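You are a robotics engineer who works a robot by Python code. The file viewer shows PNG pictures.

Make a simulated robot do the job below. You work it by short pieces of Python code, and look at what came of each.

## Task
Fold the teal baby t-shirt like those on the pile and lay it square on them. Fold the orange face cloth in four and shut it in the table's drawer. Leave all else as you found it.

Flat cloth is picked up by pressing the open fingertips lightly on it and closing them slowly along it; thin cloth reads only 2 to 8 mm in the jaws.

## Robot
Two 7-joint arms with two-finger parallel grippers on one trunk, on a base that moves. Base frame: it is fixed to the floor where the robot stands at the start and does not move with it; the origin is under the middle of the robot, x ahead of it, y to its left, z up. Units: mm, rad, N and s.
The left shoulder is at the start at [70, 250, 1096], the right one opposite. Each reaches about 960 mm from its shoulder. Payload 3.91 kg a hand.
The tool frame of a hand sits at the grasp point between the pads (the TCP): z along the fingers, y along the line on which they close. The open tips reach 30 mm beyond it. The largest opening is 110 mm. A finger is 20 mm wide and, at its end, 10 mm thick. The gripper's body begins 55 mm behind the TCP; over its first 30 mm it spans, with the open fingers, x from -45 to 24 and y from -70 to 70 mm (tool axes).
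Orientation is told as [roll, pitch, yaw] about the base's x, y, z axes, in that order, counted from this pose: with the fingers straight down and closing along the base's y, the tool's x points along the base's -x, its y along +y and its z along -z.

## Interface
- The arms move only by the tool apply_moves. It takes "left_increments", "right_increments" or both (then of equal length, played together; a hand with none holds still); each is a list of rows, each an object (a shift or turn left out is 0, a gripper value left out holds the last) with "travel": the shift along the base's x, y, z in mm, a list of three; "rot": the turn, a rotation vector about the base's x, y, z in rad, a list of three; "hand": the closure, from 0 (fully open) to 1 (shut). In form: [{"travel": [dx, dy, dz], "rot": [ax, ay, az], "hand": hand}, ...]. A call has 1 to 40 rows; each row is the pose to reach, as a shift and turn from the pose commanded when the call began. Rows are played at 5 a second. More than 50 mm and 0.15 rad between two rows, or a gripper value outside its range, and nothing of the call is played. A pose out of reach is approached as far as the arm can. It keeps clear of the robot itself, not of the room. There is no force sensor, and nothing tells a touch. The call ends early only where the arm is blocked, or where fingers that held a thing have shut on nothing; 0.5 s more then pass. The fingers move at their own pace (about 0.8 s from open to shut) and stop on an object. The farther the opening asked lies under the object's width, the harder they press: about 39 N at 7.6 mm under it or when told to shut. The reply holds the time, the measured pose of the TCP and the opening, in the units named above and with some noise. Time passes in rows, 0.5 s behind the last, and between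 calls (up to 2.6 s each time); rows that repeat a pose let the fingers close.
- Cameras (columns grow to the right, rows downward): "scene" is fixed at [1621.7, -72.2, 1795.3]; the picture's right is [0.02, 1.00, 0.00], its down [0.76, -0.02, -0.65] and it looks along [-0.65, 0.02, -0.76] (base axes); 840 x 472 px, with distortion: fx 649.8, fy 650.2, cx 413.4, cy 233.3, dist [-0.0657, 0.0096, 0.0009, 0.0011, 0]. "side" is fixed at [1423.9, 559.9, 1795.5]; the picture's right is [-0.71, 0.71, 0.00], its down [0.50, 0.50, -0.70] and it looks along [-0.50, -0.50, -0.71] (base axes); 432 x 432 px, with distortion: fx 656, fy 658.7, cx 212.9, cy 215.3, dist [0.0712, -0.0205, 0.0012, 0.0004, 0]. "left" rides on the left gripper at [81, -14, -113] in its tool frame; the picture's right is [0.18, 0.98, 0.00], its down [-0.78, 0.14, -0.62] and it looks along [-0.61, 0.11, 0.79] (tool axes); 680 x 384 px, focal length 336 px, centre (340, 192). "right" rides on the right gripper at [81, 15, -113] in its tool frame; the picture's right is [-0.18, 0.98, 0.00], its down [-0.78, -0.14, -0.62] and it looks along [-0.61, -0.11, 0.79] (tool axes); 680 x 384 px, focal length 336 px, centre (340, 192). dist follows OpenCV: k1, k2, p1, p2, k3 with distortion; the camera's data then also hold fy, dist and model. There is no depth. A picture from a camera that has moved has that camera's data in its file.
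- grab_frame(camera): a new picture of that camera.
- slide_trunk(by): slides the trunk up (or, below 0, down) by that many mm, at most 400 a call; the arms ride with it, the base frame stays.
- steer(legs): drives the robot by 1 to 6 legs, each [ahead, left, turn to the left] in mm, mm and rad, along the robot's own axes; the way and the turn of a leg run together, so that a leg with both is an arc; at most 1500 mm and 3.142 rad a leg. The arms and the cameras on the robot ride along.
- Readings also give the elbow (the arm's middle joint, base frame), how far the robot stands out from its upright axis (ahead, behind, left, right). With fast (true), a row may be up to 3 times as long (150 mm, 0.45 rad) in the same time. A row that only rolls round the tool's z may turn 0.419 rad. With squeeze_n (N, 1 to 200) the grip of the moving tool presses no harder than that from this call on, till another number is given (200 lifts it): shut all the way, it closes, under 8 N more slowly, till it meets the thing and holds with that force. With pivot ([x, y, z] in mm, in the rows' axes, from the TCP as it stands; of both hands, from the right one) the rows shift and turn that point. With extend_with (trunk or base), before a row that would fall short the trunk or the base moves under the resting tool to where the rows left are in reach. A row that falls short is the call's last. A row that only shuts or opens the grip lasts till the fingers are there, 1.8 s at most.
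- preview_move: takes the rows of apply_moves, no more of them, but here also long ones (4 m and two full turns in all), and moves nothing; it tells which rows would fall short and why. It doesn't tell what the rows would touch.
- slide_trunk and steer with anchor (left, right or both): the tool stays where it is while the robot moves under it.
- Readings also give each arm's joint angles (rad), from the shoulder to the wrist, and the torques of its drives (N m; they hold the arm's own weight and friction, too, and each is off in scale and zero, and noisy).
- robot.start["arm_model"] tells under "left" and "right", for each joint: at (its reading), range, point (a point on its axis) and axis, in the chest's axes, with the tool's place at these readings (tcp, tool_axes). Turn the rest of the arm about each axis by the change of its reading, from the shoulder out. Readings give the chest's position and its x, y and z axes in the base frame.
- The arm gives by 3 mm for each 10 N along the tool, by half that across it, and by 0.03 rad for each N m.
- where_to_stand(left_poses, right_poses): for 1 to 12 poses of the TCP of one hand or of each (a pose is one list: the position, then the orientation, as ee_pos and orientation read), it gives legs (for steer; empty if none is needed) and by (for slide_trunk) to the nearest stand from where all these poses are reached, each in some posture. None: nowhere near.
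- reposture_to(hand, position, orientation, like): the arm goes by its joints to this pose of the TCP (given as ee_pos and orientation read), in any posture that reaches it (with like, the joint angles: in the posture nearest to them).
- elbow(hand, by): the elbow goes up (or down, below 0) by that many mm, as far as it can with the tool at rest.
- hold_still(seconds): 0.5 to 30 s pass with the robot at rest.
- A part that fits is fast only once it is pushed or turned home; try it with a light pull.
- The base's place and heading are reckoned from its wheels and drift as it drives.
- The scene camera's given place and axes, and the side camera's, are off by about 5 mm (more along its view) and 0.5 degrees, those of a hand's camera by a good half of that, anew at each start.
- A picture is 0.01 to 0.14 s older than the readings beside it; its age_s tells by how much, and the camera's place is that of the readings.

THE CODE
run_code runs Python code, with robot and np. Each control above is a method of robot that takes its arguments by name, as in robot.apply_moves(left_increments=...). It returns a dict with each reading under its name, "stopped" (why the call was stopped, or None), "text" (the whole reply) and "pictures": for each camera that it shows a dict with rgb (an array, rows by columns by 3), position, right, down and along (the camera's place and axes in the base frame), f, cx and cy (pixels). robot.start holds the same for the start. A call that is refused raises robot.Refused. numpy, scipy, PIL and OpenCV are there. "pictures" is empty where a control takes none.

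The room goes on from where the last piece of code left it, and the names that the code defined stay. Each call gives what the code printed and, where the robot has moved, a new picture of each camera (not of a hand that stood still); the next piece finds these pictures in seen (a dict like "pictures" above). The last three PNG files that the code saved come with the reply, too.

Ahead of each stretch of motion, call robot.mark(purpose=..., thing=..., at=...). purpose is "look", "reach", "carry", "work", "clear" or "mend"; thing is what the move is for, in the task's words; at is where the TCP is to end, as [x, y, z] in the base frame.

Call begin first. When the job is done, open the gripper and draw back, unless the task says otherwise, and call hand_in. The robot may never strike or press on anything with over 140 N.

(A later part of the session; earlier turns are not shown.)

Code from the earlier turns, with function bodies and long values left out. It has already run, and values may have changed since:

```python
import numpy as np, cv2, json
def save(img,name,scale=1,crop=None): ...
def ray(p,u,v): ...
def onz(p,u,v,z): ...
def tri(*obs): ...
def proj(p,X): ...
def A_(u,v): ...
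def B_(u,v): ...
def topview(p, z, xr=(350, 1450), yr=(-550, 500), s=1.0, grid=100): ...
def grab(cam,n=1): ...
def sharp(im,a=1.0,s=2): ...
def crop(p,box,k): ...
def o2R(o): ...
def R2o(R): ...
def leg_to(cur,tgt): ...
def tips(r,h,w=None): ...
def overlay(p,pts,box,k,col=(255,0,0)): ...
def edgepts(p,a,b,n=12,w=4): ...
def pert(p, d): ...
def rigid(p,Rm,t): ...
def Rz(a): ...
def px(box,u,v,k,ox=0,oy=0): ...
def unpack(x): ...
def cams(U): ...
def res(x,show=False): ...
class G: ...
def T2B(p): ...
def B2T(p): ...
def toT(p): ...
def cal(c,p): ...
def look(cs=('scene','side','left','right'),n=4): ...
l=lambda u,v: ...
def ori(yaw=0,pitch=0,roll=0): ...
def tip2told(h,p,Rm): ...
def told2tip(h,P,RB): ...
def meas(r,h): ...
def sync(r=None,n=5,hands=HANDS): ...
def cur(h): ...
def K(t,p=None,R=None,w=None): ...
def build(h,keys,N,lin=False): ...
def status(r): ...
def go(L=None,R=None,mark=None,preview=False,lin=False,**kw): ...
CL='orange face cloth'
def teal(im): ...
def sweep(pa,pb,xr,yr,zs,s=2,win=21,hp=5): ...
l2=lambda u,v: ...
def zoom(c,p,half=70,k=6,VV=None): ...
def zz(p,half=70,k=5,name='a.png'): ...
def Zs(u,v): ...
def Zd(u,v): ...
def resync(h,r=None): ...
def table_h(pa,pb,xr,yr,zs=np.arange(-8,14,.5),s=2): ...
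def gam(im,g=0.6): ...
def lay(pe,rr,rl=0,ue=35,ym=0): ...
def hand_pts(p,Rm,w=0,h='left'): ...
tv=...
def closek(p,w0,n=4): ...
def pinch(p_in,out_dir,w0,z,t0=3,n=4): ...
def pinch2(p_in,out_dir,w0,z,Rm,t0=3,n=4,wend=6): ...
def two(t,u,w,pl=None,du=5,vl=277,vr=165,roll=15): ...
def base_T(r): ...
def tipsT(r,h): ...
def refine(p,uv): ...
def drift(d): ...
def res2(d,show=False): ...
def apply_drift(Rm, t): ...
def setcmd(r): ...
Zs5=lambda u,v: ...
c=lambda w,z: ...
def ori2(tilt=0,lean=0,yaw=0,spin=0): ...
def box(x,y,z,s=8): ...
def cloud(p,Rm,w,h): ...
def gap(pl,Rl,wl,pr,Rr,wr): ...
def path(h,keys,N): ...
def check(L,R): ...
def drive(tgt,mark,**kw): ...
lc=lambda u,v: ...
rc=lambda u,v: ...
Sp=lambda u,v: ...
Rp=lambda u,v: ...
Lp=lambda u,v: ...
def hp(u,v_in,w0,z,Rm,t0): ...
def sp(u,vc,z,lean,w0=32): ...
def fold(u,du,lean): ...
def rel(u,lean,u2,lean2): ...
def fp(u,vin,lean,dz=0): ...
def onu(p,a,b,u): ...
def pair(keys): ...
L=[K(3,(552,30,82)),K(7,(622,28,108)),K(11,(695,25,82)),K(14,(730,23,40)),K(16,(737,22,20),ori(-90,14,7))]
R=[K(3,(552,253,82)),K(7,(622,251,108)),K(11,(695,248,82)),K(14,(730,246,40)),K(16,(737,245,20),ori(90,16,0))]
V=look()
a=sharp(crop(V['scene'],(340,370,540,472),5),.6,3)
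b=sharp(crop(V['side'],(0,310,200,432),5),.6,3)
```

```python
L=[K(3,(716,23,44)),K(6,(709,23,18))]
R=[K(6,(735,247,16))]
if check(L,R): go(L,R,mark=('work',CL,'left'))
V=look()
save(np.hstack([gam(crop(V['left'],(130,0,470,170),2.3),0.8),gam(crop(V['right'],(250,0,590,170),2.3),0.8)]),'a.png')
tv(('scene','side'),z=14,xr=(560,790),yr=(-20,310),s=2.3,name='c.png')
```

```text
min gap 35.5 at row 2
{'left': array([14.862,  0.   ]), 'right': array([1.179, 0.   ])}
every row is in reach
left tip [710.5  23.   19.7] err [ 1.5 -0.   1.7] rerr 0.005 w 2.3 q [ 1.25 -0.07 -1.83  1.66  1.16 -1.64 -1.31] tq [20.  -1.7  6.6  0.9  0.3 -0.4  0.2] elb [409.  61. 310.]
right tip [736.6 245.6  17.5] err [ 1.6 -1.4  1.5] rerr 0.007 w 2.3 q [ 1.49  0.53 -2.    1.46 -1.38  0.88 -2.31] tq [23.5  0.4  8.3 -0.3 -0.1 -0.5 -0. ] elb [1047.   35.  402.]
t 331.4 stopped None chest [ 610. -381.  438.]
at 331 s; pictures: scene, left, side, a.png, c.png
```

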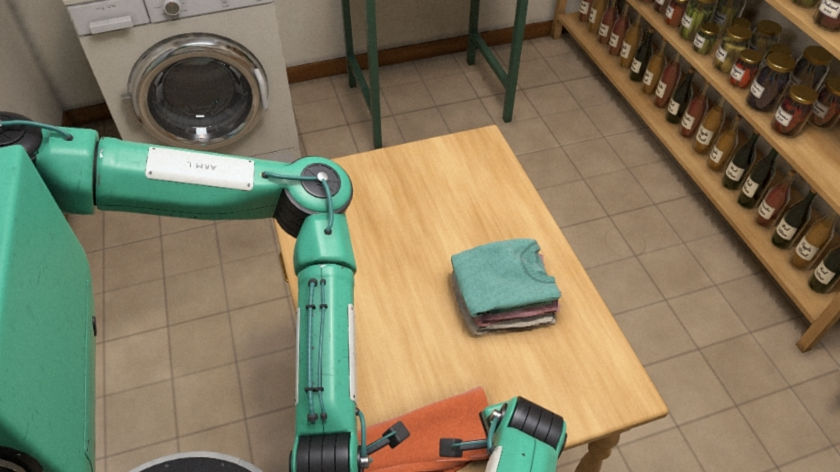

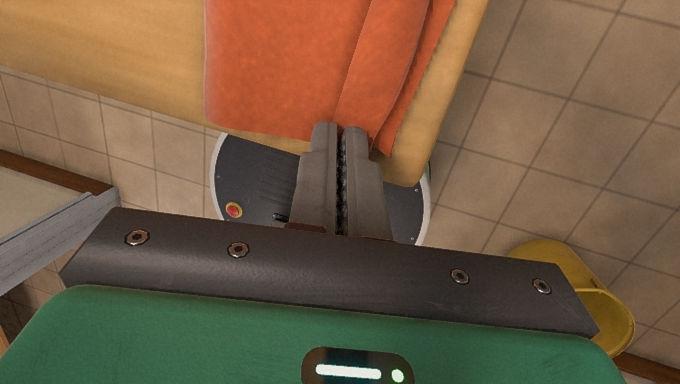

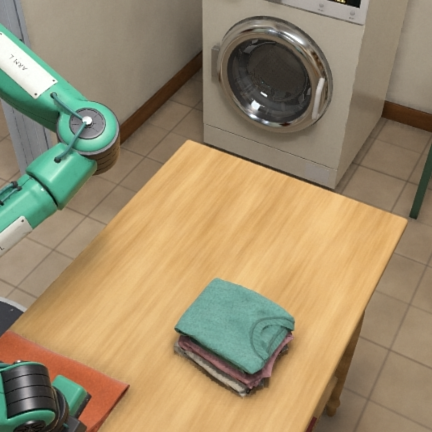

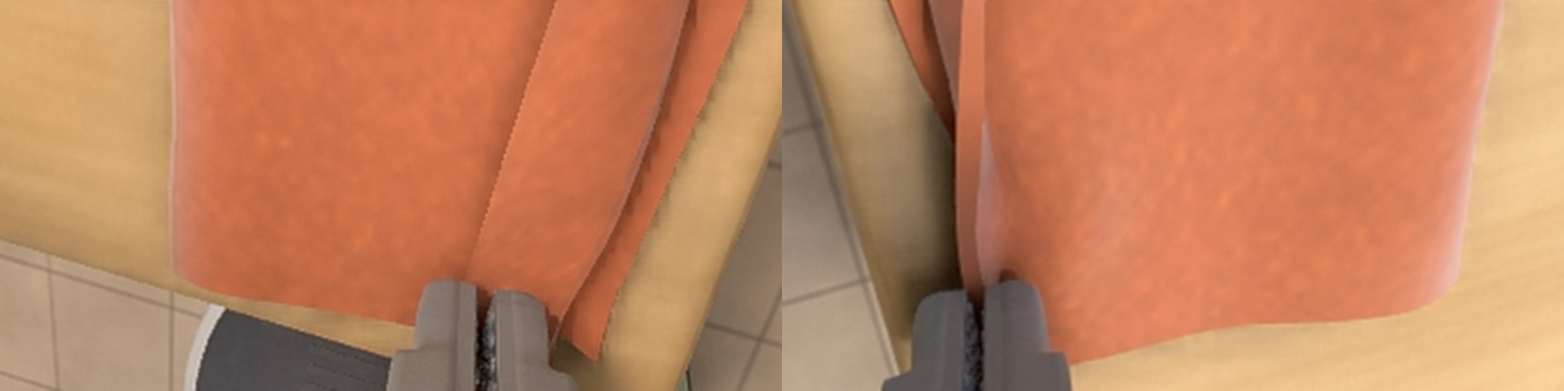

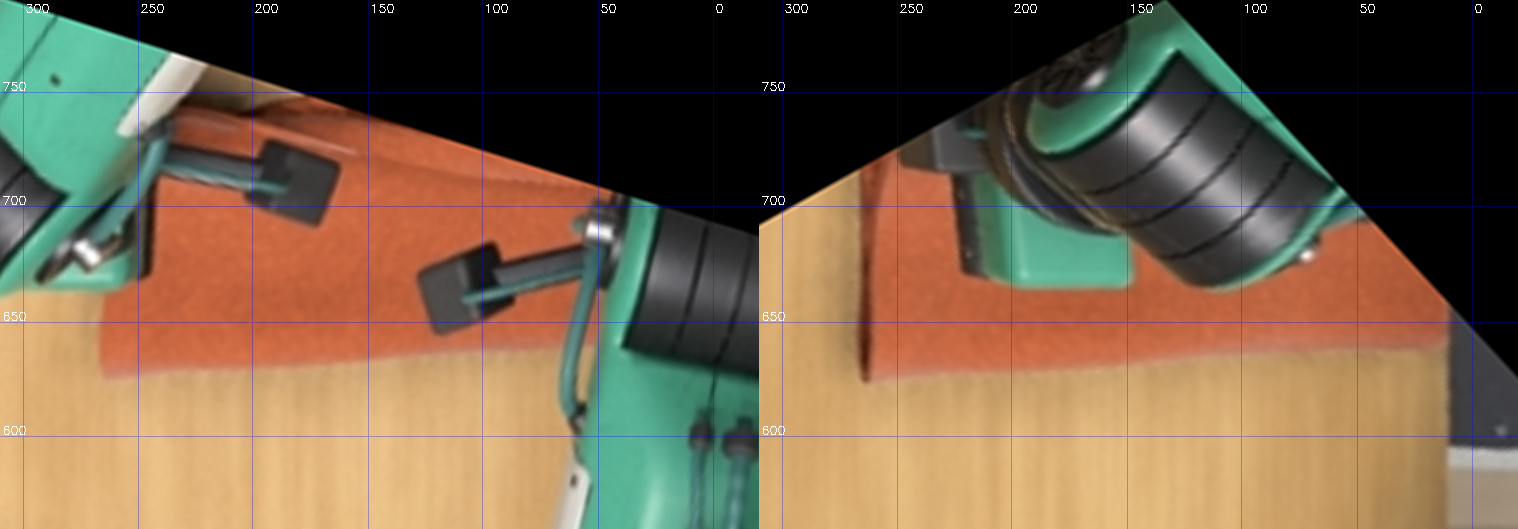

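```python
L=[K(3,(690,25,72)),K(7,(622,28,112),ori(-90,2,7)),K(10,(580,30,92)),K(13,(622,29,58)),K(17,(695,26,36)),K(21,(738,24,21),ori(-90,16,7))]
R=[K(3,(703,248,72)),K(7,(624,251,108),ori(90,4,0)),K(10,(581,253,88)),K(13,(622,252,56)),K(17,(693,249,35)),K(21,(733,247,20),ori(90,16,0))]
if check(L,R): go(L,R,mark=('mend',CL,'left'))
V=look()
save(np.hstack([gam(crop(V['left'],(100,0,440,170),2.3),0.8),gam(crop(V['right'],(250,0,590,170),2.3),0.8)]),'a.png')
tv(('scene','side'),z=14,xr=(560,790),yr=(-20,310),s=2.3,name='c.png')
```

```text
min gap 35.8 at row 21
{'left': array([24.635,  0.03 ]), 'right': array([27.79,  0.03])}
every row is in reach
left tip [738.5  24.   22.1] err [0.5 0.  1.1] rerr 0.006 w 2.3 q [ 1.24 -0.16 -1.81  1.56  1.18 -1.69 -1.34] tq [18.7 -3.2  8.1  1.4  0.1  0.   0.2] elb [442.  55. 306.]
right tip [733.3 246.   20.2] err [ 0.3 -1.   0.2] rerr 0.004 w 2.3 q [ 1.5   0.53 -2.01  1.48 -1.38  0.87 -2.3 ] tq [24.1  0.6  8.1 -0.4 -0.2 -0.1  0. ] elb [1046.   35.  405.]
t 336.0 stopped None chest [ 610. -381.  437.]
at 336 s; pictures: scene, right, left, side, a.png, c.png
```

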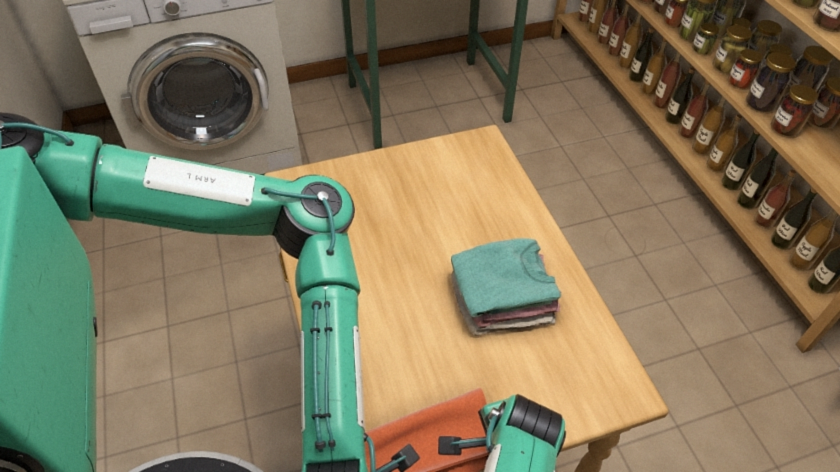

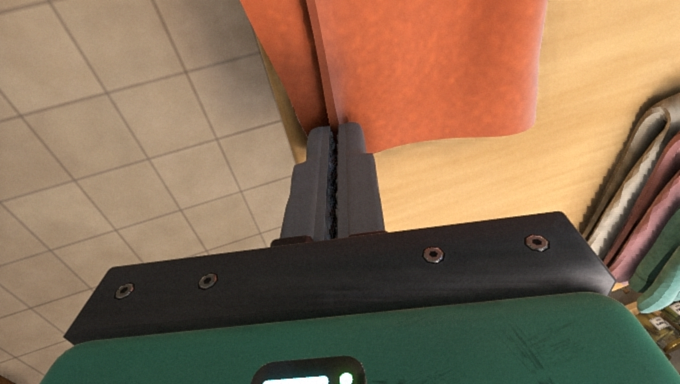

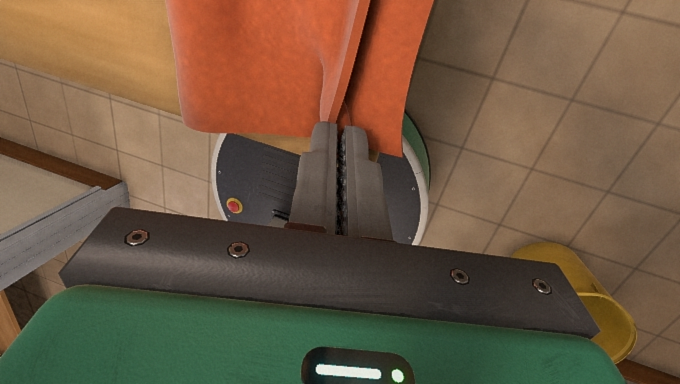

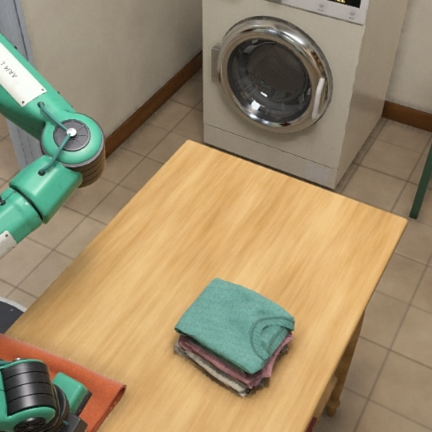

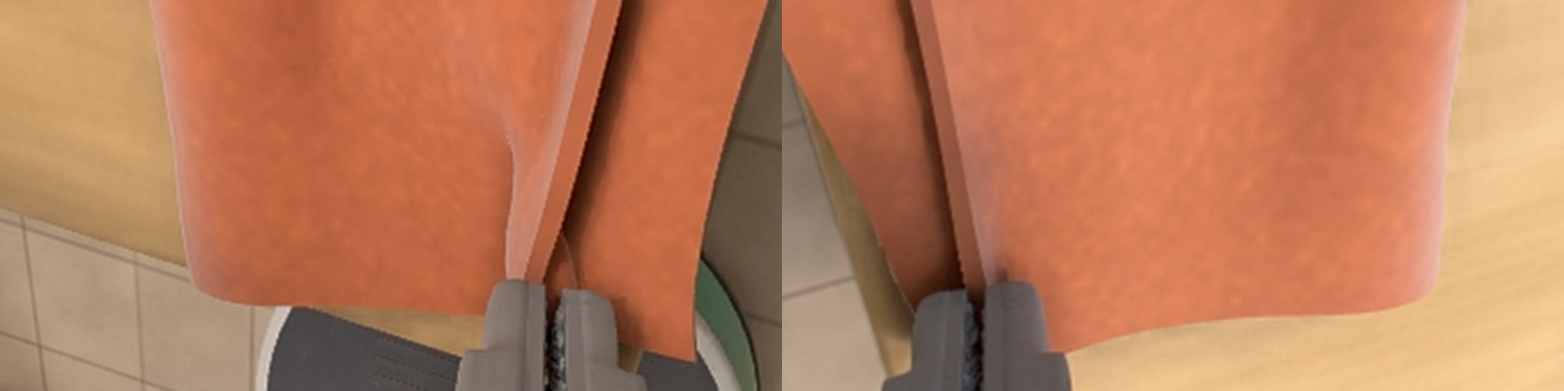

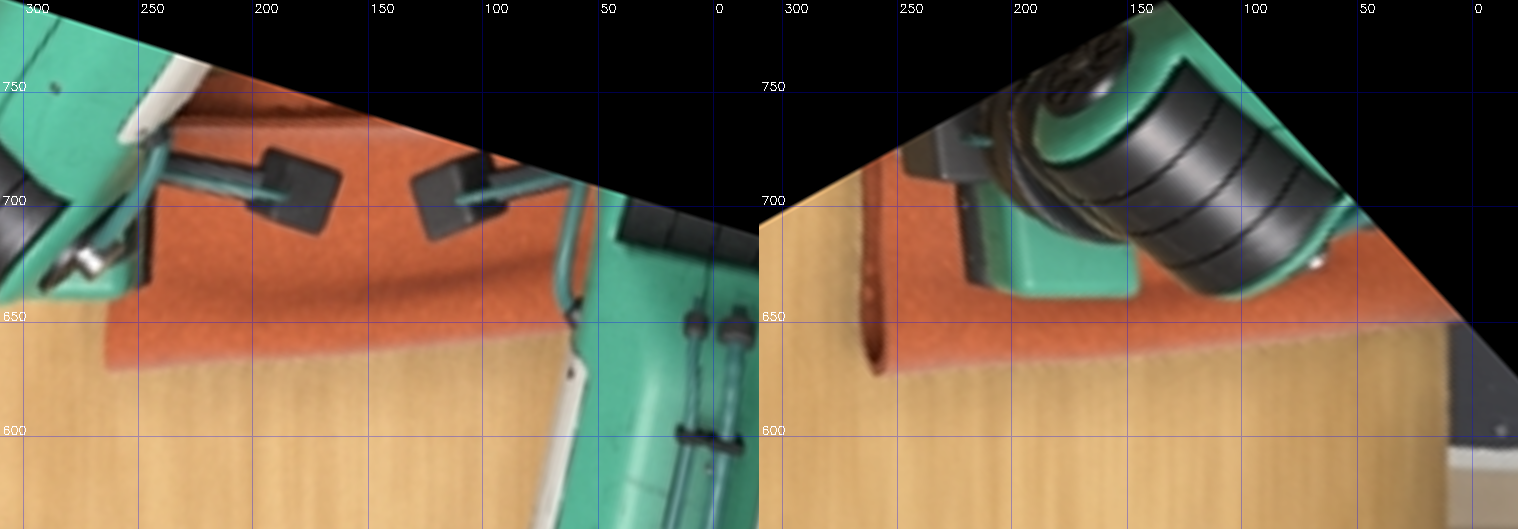

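```python
print('bottom L',[onz(V['left'],*q,7).round(1) for q in [(433,3),(412,80),(402,156)]],'R',[onz(V['right'],*q,7).round(1) for q in [(241,3),(275,70),(297,125)]])
print('top edge L',[onz(V['left'],*q,25).round(1) for q in [(370,3),(340,110)]],'R',[onz(V['right'],*q,25).round(1) for q in [(306,3),(328,120)]])
print('near',[onz(V['left'],*q,14).round(1) for q in [(185,126),(250,133),(305,136)]],onz(V['left'],378,152,7).round(1),'far',[onz(V['right'],*q,14).round(1) for q in [(530,128),(440,139),(378,152)]])
save(np.hstack([gam(crop(V['left'],(280,0,440,170),4.5),0.8),gam(crop(V['right'],(230,0,390,170),4.5),0.8)]),'a.png')
```

```text
bottom L [array([762.4,  89.4,   7. ]), array([763.7,  58. ,   7. ]), array([770.6,  20.8,   7. ])] R [array([756.9, 182.7,   7. ]), array([751.7, 210.1,   7. ]), array([749.1, 237.7,   7. ])]
top edge L [array([739.5,  84. ,  25. ]), array([737.1,  40.5,  25. ])] R [array([735.1, 185.6,  25. ]), array([736.4, 231.3,  25. ])]
near [array([651. ,   3.7,  14. ]), array([689.9,  11.3,  14. ]), array([720.1,  18.8,  14. ])] [758.2  19.2   7. ] far [array([618.7, 277.6,  14. ]), array([676.5, 266. ,  14. ]), array([712.3, 262.1,  14. ])]
at 336 s; pictures: a.png
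```

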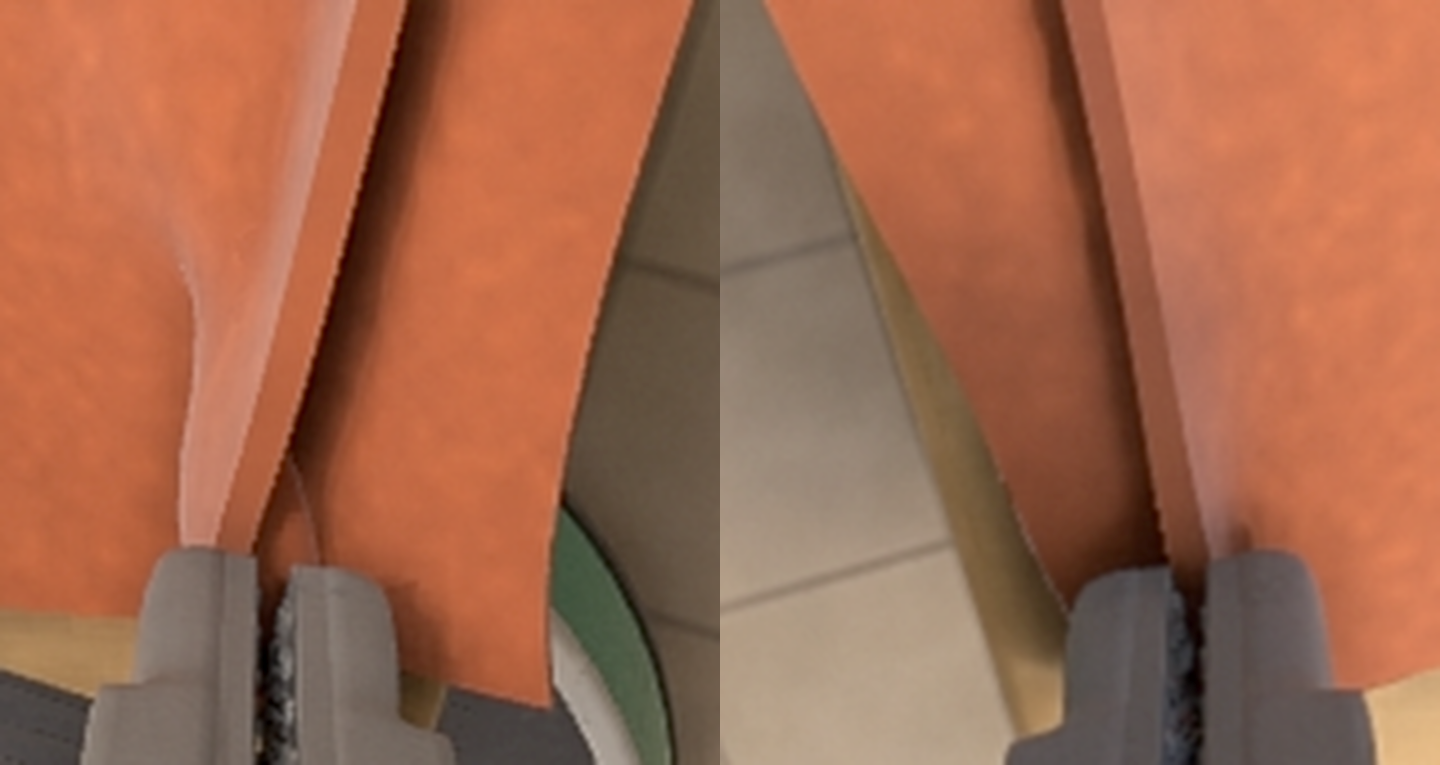

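```python
L=[K(2,(745,24,22),w=0),K(4,(749,24,21),w=18),K(7,(776,24,23)),K(9,(778,30,62),ori(-90,10,7)),K(21,(655,200,105),ori(0,-14,-8),36)]
R=[K(2,(738,247,20),w=0),K(4,(742,247,19),w=18),K(7,(765,247,21)),K(9,(772,250,62),ori(90,16,0)),K(21,(752,262,100),ori(0,15,-8),36)]
if check(L,R): go(L,R,mark=('clear',CL,'left'))
V=look()
save(np.vstack([gam(V['left']['rgb'],0.8),gam(V['right']['rgb'],0.8)]),'a.png')
tv(('scene','side'),z=14,xr=(560,790),yr=(-20,310),s=2.3,name='c.png')
```

```text
min gap 1.6 at row 17
{'left': array([26.873,  0.137]), 'right': array([22.016,  0.134])}
every row is in reach
at 336 s; pictures: scene, side, a.png, c.png
```

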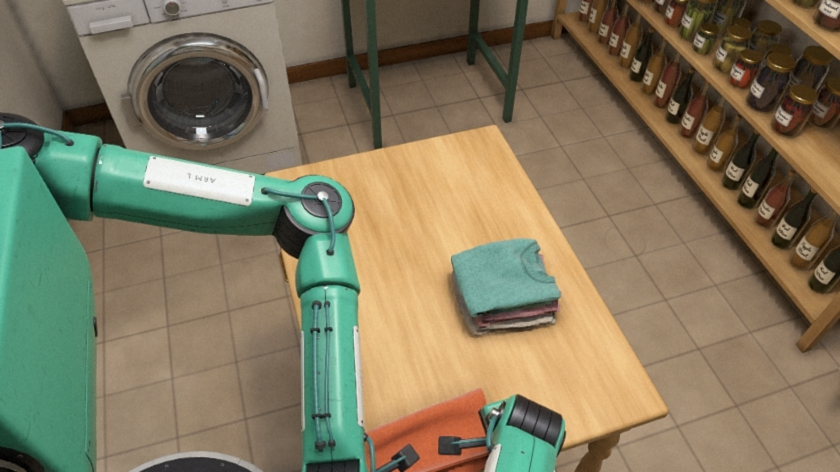

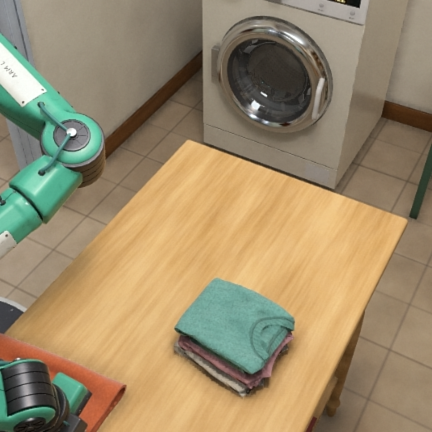

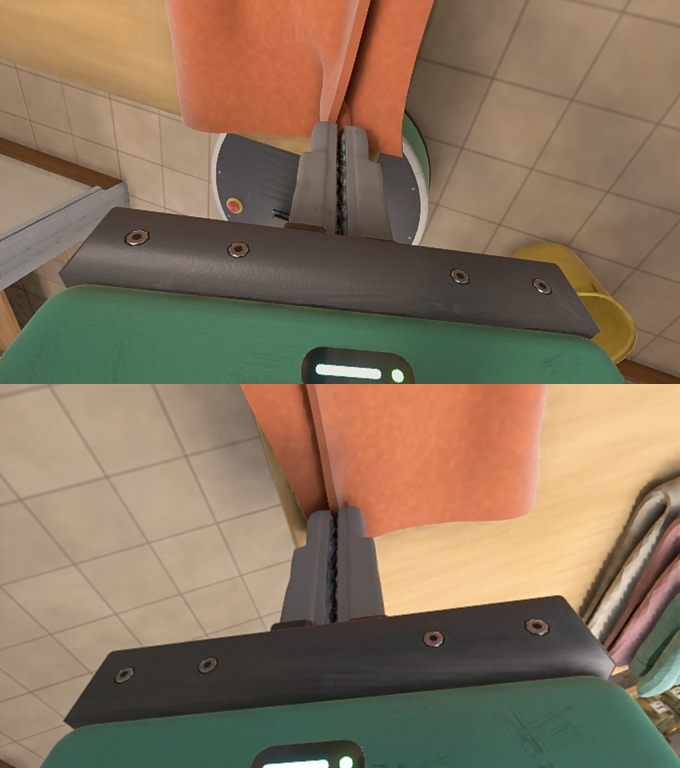

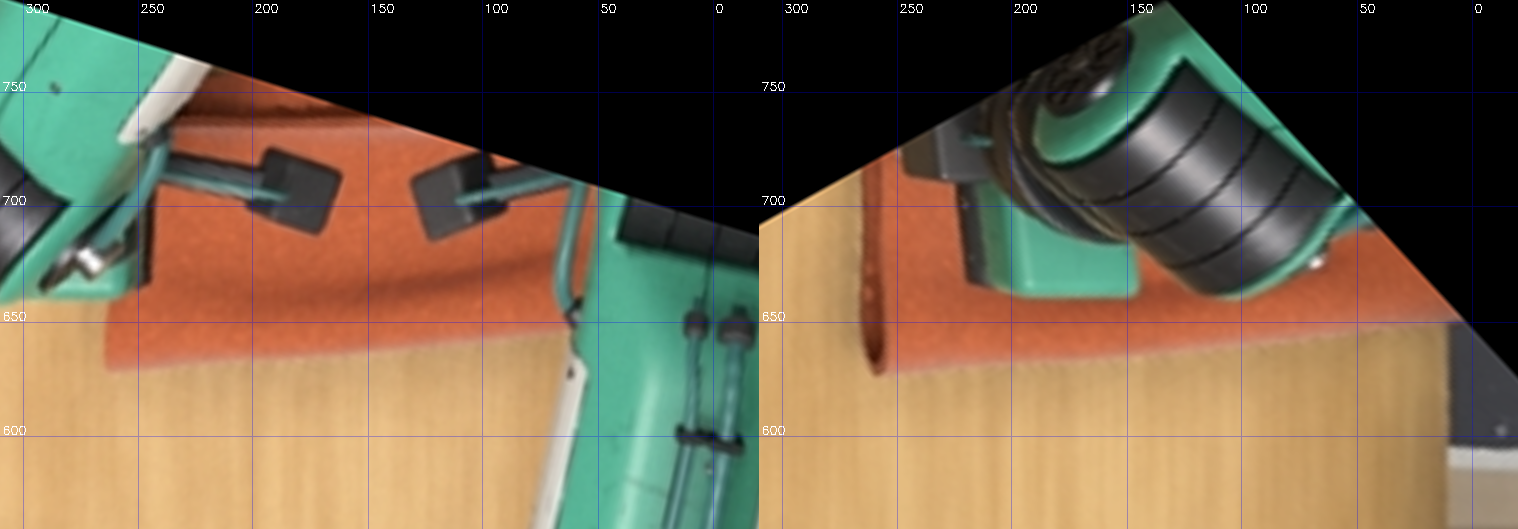

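```python
L=[K(2,(745,24,22),w=0),K(4,(749,24,21),w=18),K(7,(776,24,23)),K(9,(778,26,62),ori(-90,10,7)),K(15,(700,50,95)),K(21,(635,135,105),ori(0,-14,-8),36)]
R=[K(2,(738,247,20),w=0),K(4,(742,247,19),w=18),K(7,(765,247,21)),K(9,(772,250,62),ori(90,16,0)),K(21,(752,262,100),ori(0,15,-8),36)]
if check(L,R): go(L,R,mark=('clear',CL,'left'))
V=look()
save(np.vstack([gam(V['left']['rgb'],0.8),gam(V['right']['rgb'],0.8)]),'a.png')
tv(('scene','side'),z=14,xr=(560,790),yr=(-20,310),s=2.3,name='c.png')
```

```text
min gap 34.5 at row 10
{'left': array([25.185,  0.137]), 'right': array([22.016,  0.134])}
every row is in reach
left tip [635.8 134.9 105.4] err [ 0.8 -0.1  0.4] rerr 0.007 w 34.5 q [ 1.12  0.35 -1.31  1.7   1.36 -1.52 -0.28] tq [24.6  0.2  9.3  2.1 -0.   0.1  0.2] elb [241.  32. 274.]
right tip [752.9 261.7 100.1] err [ 0.9 -0.3  0.1] rerr 0.005 w 36.1 q [ 1.7   0.49 -2.12  1.39 -1.04  1.04 -0.89] tq [25.4  0.   9.1 -1.   0.2 -0.1 -0.1] elb [1034.   41.  473.]
t 340.8 stopped None chest [ 609. -380.  437.]
at 341 s; pictures: scene, right, left, side, a.png, c.png
```

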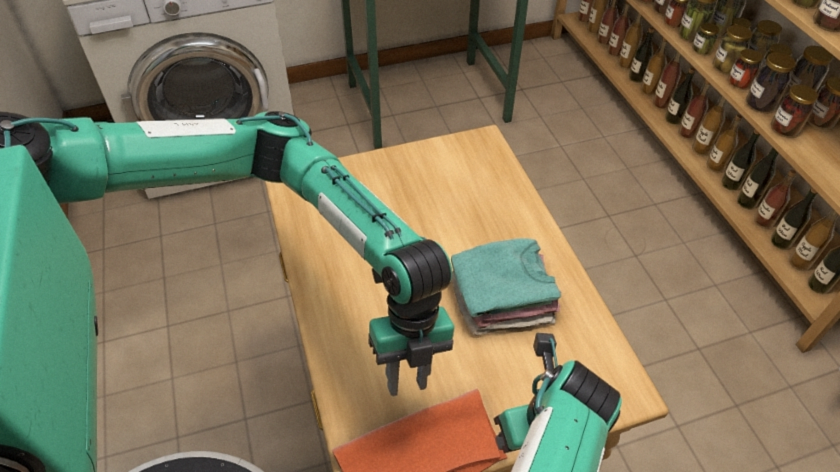

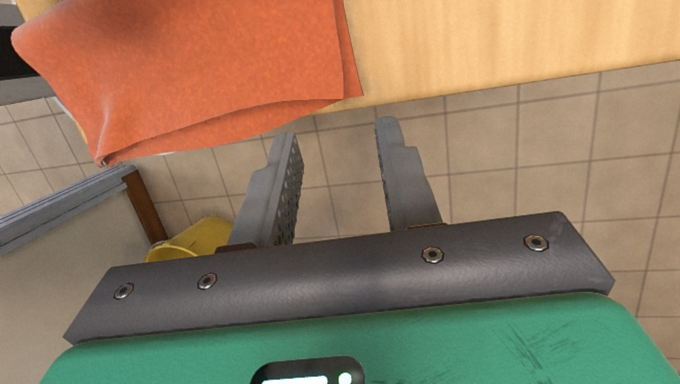

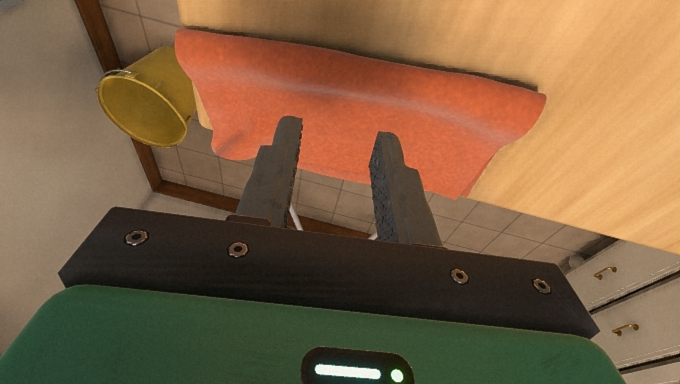

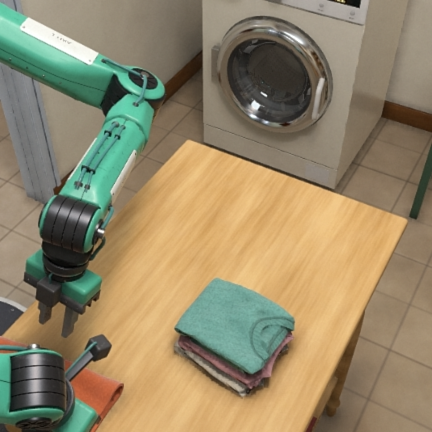

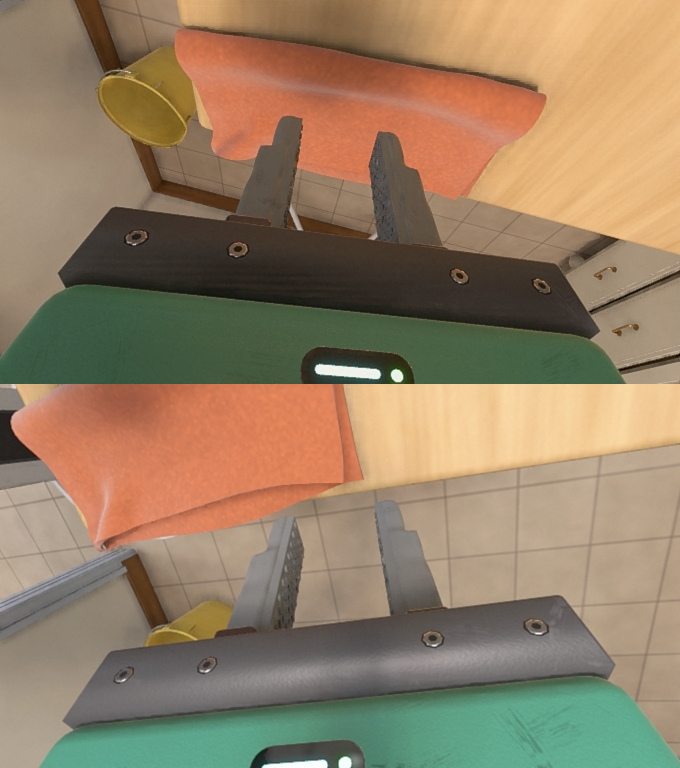

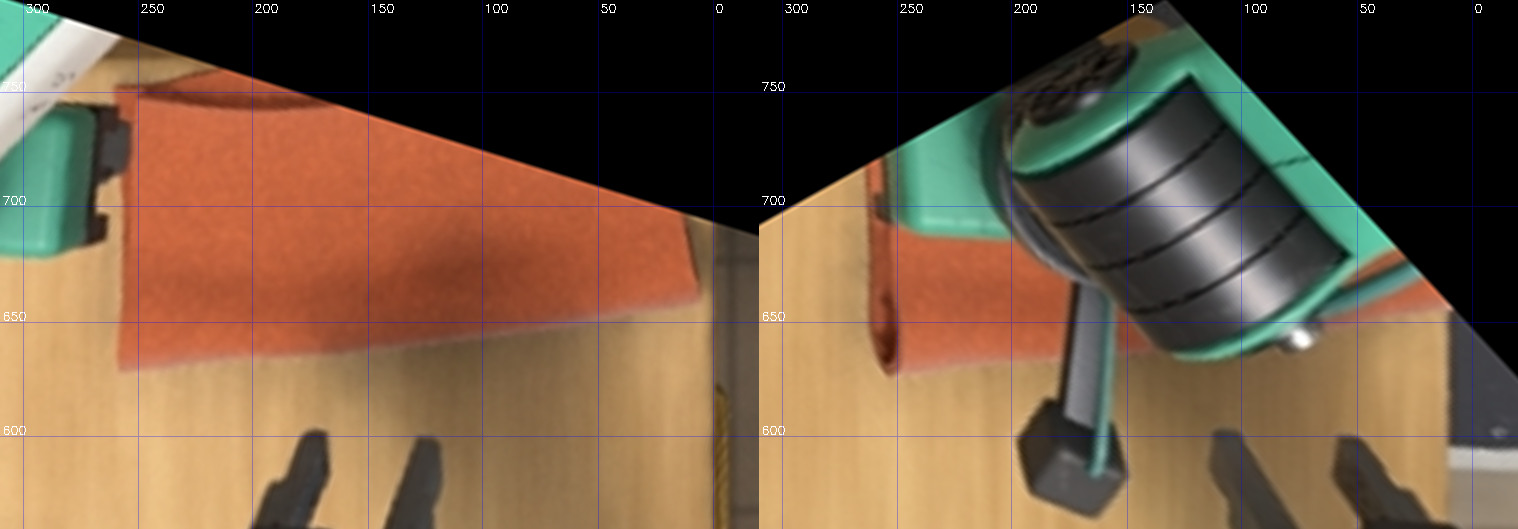

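```python
a=topview(V['right'],10,(600,810),(-20,300),3,50);b=topview(V['left'],10,(600,810),(-20,300),3,50)
save(np.vstack([a,b]),'c.png')
print('far top corner',onz(V['right'],343,99,11).round(1),'far bottom corner',onz(V['right'],364,95,7).round(1),'far edge top',onz(V['right'],334,3,11).round(1),'bottom',onz(V['right'],343,3,7).round(1))
print('near corner',tri((V['right'],100,165),(V['left'],220,158)),'near fold',tri((V['right'],12,40),(V['left'],176,40)),'far fold',tri((V['left'],546,96),(V['scene'],479,390)))
save(gam(crop(V['right'],(0,0,380,190),3.8),0.9),'a.png')
```

```text
far top corner [744.7 249.7  11. ] far bottom corner [744.8 264.4   7. ] far edge top [684.7 254.4  11. ] bottom [685.4 259.5   7. ]
near corner (array([766.3,  31.4,  23.7]), [0.6, 0.6]) near fold (array([660.9,   7.9,  21.8]), [2.0, 2.0]) far fold (array([633. , 260.1,  14.2]), [0.2, 0.2])
at 341 s; pictures: c.png, a.png
```

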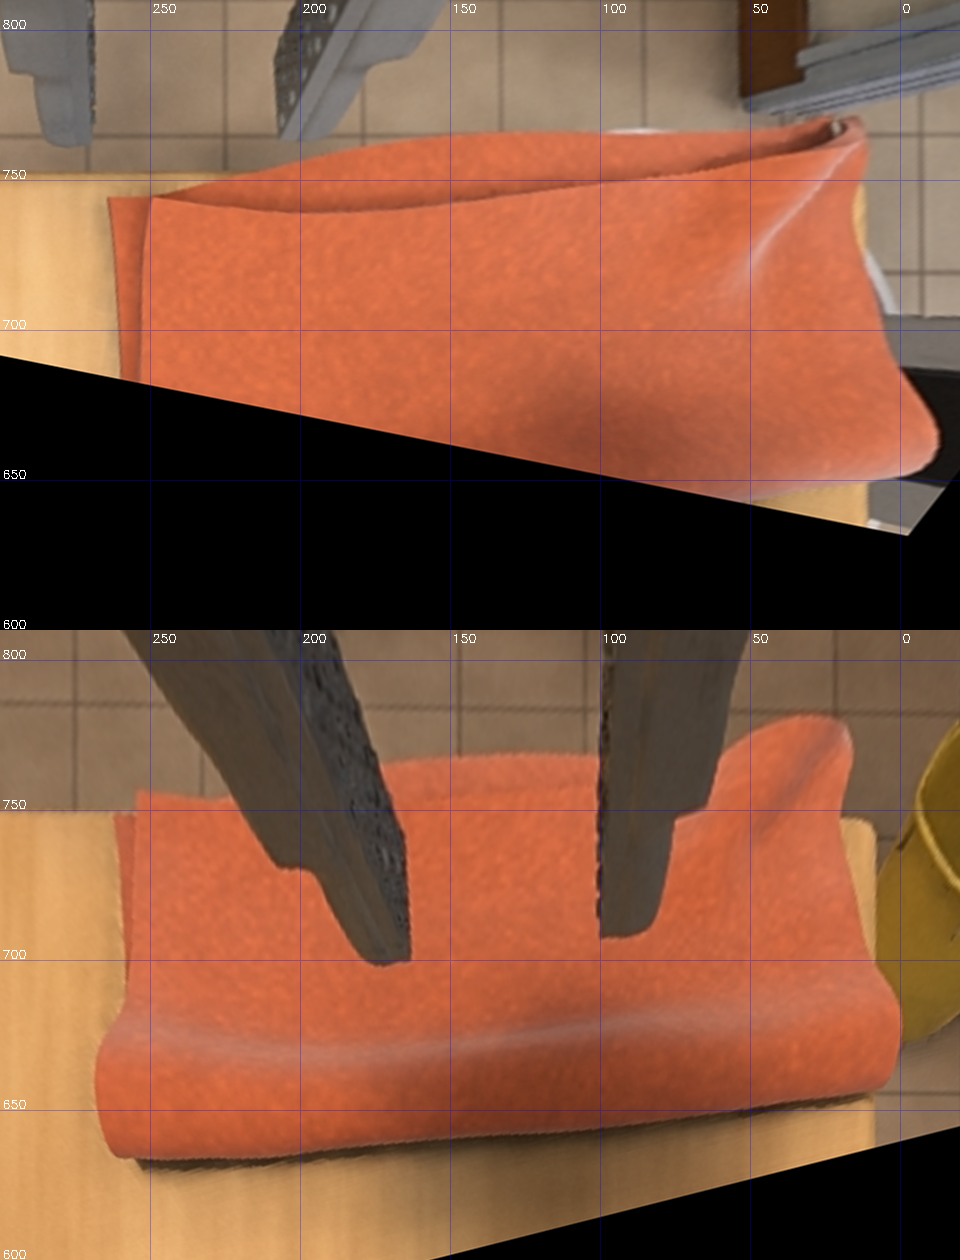

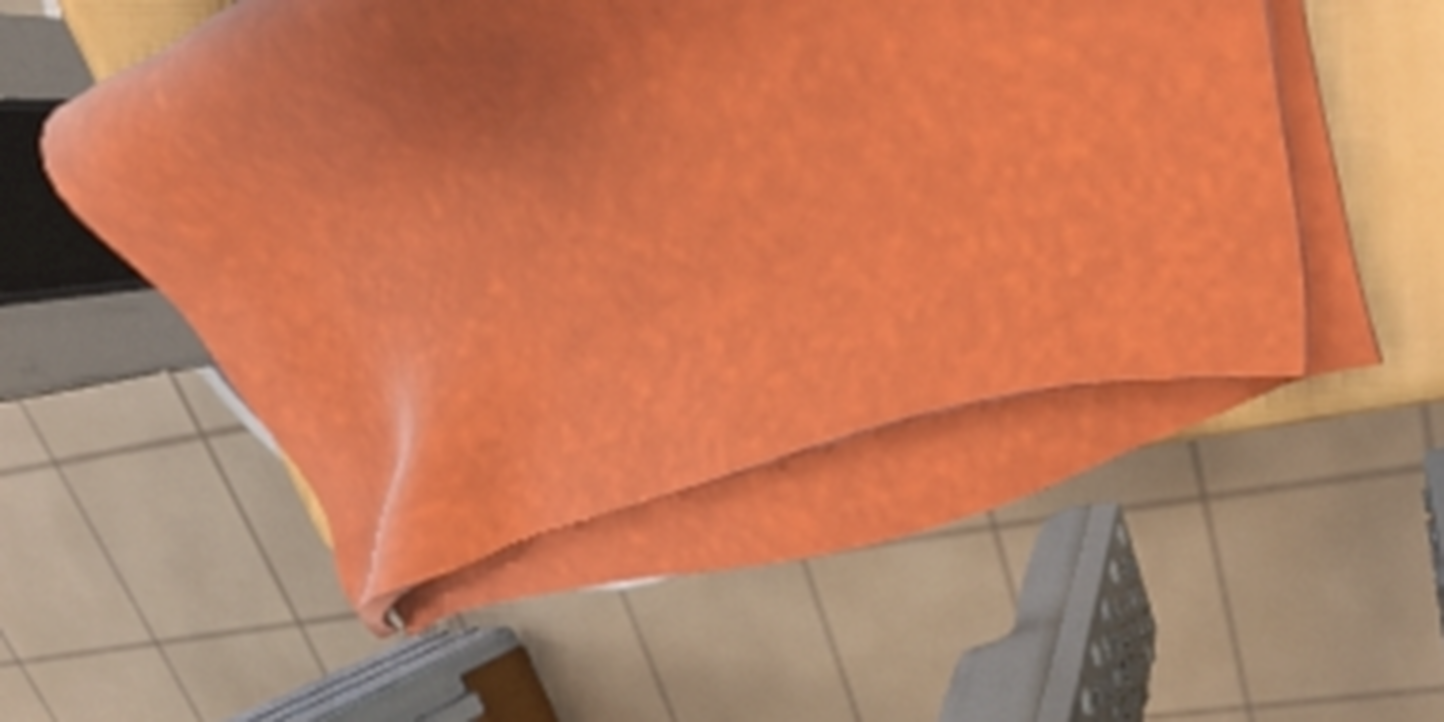

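```python
def sp2(u,vc,z,lean,t0,w0=46):
    p=(u,vc,z)
    return [K(t0,p,ori(0,lean,-3),w0),K(t0+1,p,w=w0-5),K(t0+6,p,w=12),K(t0+7,p,w=0),K(t0+8,p)]
L=[K(4,(650,135,30),ori(0,-10,0)),K(6,(650,135,13)),K(7,(650,135,13)),K(9,(650,150,45)),K(13,(648,224,45),ori(0,-17,-3),46)]+sp2(649,227,10.5,-17,16)
R=[K(13,(735,226,45),ori(0,18,-3),46)]+sp2(733,224,11.5,18,16)
if check(L,R): go(L,R,mark=('reach',CL,'left'))
V=look()
save(np.vstack([gam(crop(V['left'],(60,0,500,220),2.4),0.8),gam(crop(V['right'],(60,0,500,220),2.4),0.8)]),'a.png')
```

```text
min gap 29.3 at row 10
{'left': array([25.579,  0.039]), 'right': array([14.665,  0.008])}
every row is in reach
left tip [649.7 226.6  13.4] err [ 0.7 -0.4  2.9] rerr 0.007 w 4.1 q [ 1.05  0.25 -1.33  1.33  1.26 -1.31 -0.57] tq [22.4  0.   5.6  1.2  0.  -0.2  0.1] elb [280.  28. 246.]
right tip [733.2 224.   13. ] err [0.2 0.  1.5] rerr 0.005 w 3.5 q [ 1.58  0.51 -2.17  1.5  -1.21  0.77 -0.79] tq [22.2  0.2  7.4 -0.2  0.  -0.2  0. ] elb [1040.   40.  430.]
t 347.6 stopped None chest [ 609. -382.  437.]
at 348 s; pictures: scene, right, left, side, a.png
```

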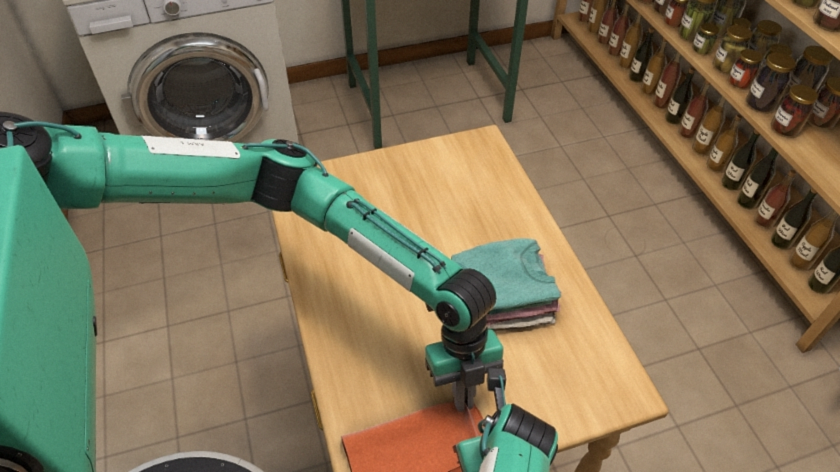

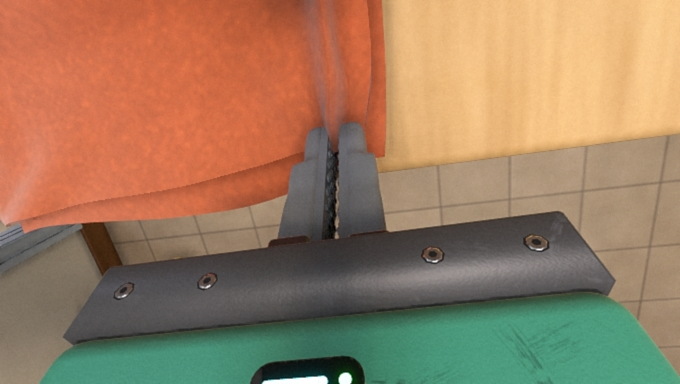

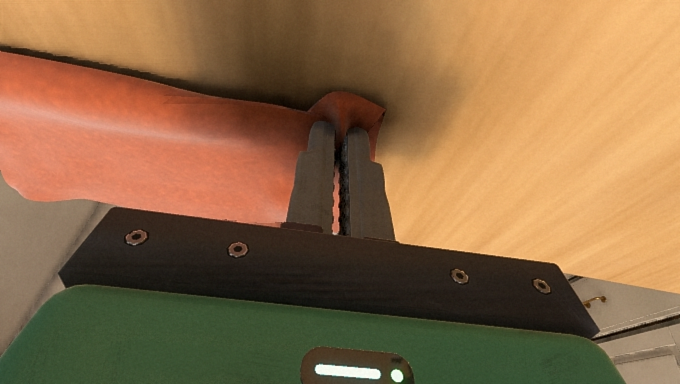

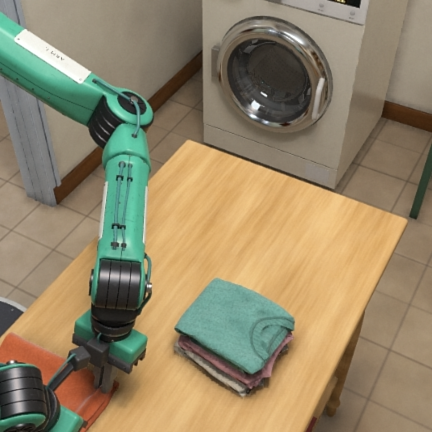

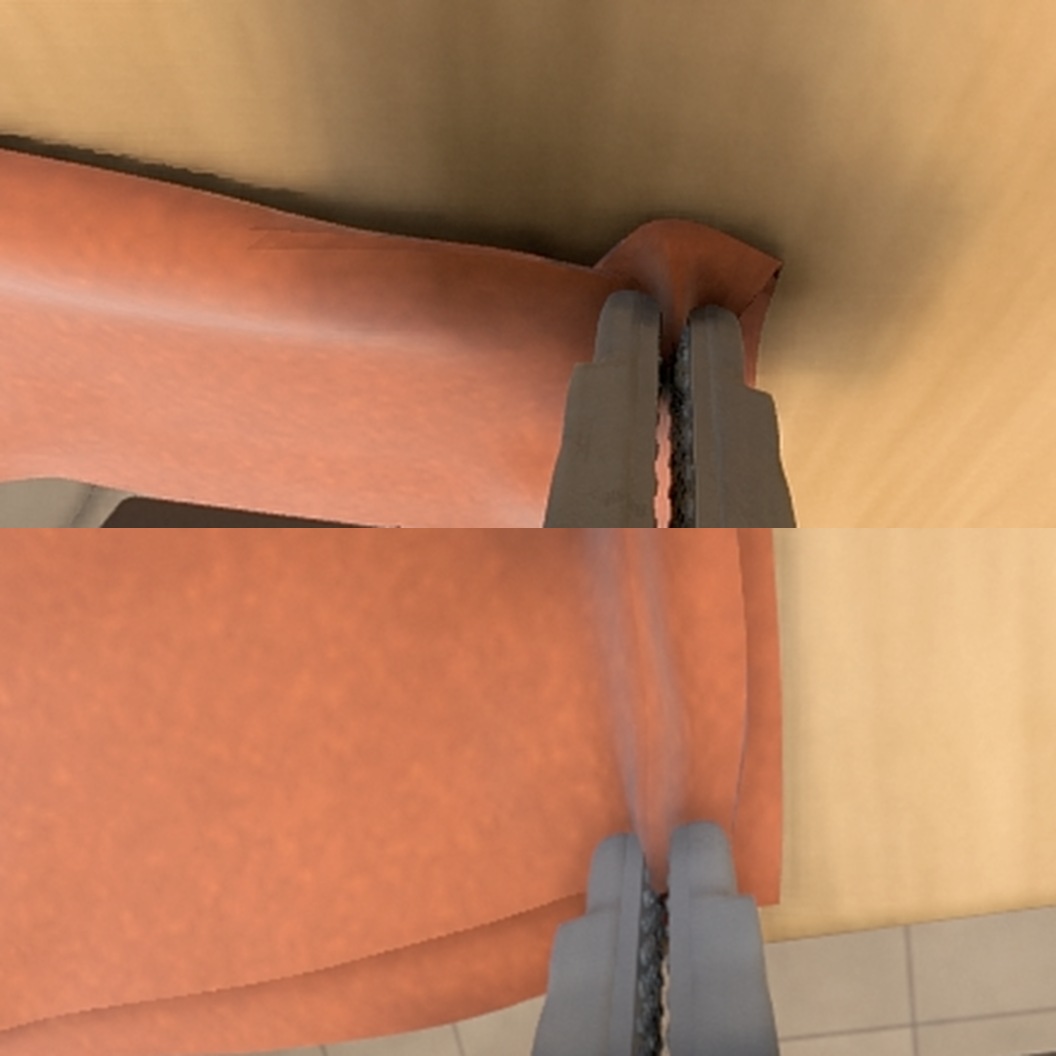

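```python
L=[K(4,(650,222,48))];R=[K(4,(734,220,48))]
go(L,R,mark=('work',CL,'left'))
V=look()
save(np.vstack([gam(crop(V['left'],(60,0,500,220),2.4),0.8),gam(crop(V['right'],(60,0,500,220),2.4),0.8)]),'a.png')
zz((690,230,30),half=40,k=9,name='b.png')
```

```text
left tip [650.6 221.6  47.6] err [ 0.6 -0.4 -0.4] rerr 0.006 w 4.1 q [ 1.09  0.27 -1.32  1.39  1.29 -1.35 -0.52] tq [26.4 -0.4  8.1  3.3  0.2 -0.   0.1] elb [272.  34. 262.]
right tip [734.4 219.3  48.2] err [ 0.4 -0.7  0.2] rerr 0.004 w 3.5 q [ 1.66  0.53 -2.18  1.57 -1.19  0.79 -0.76] tq [24.3 -0.4  8.7 -0.4  0.2 -0.   0. ] elb [1048.   35.  458.]
t 348.8 stopped None chest [ 609. -380.  438.]
at 349 s; pictures: scene, right, left, side, a.png, b.png
```

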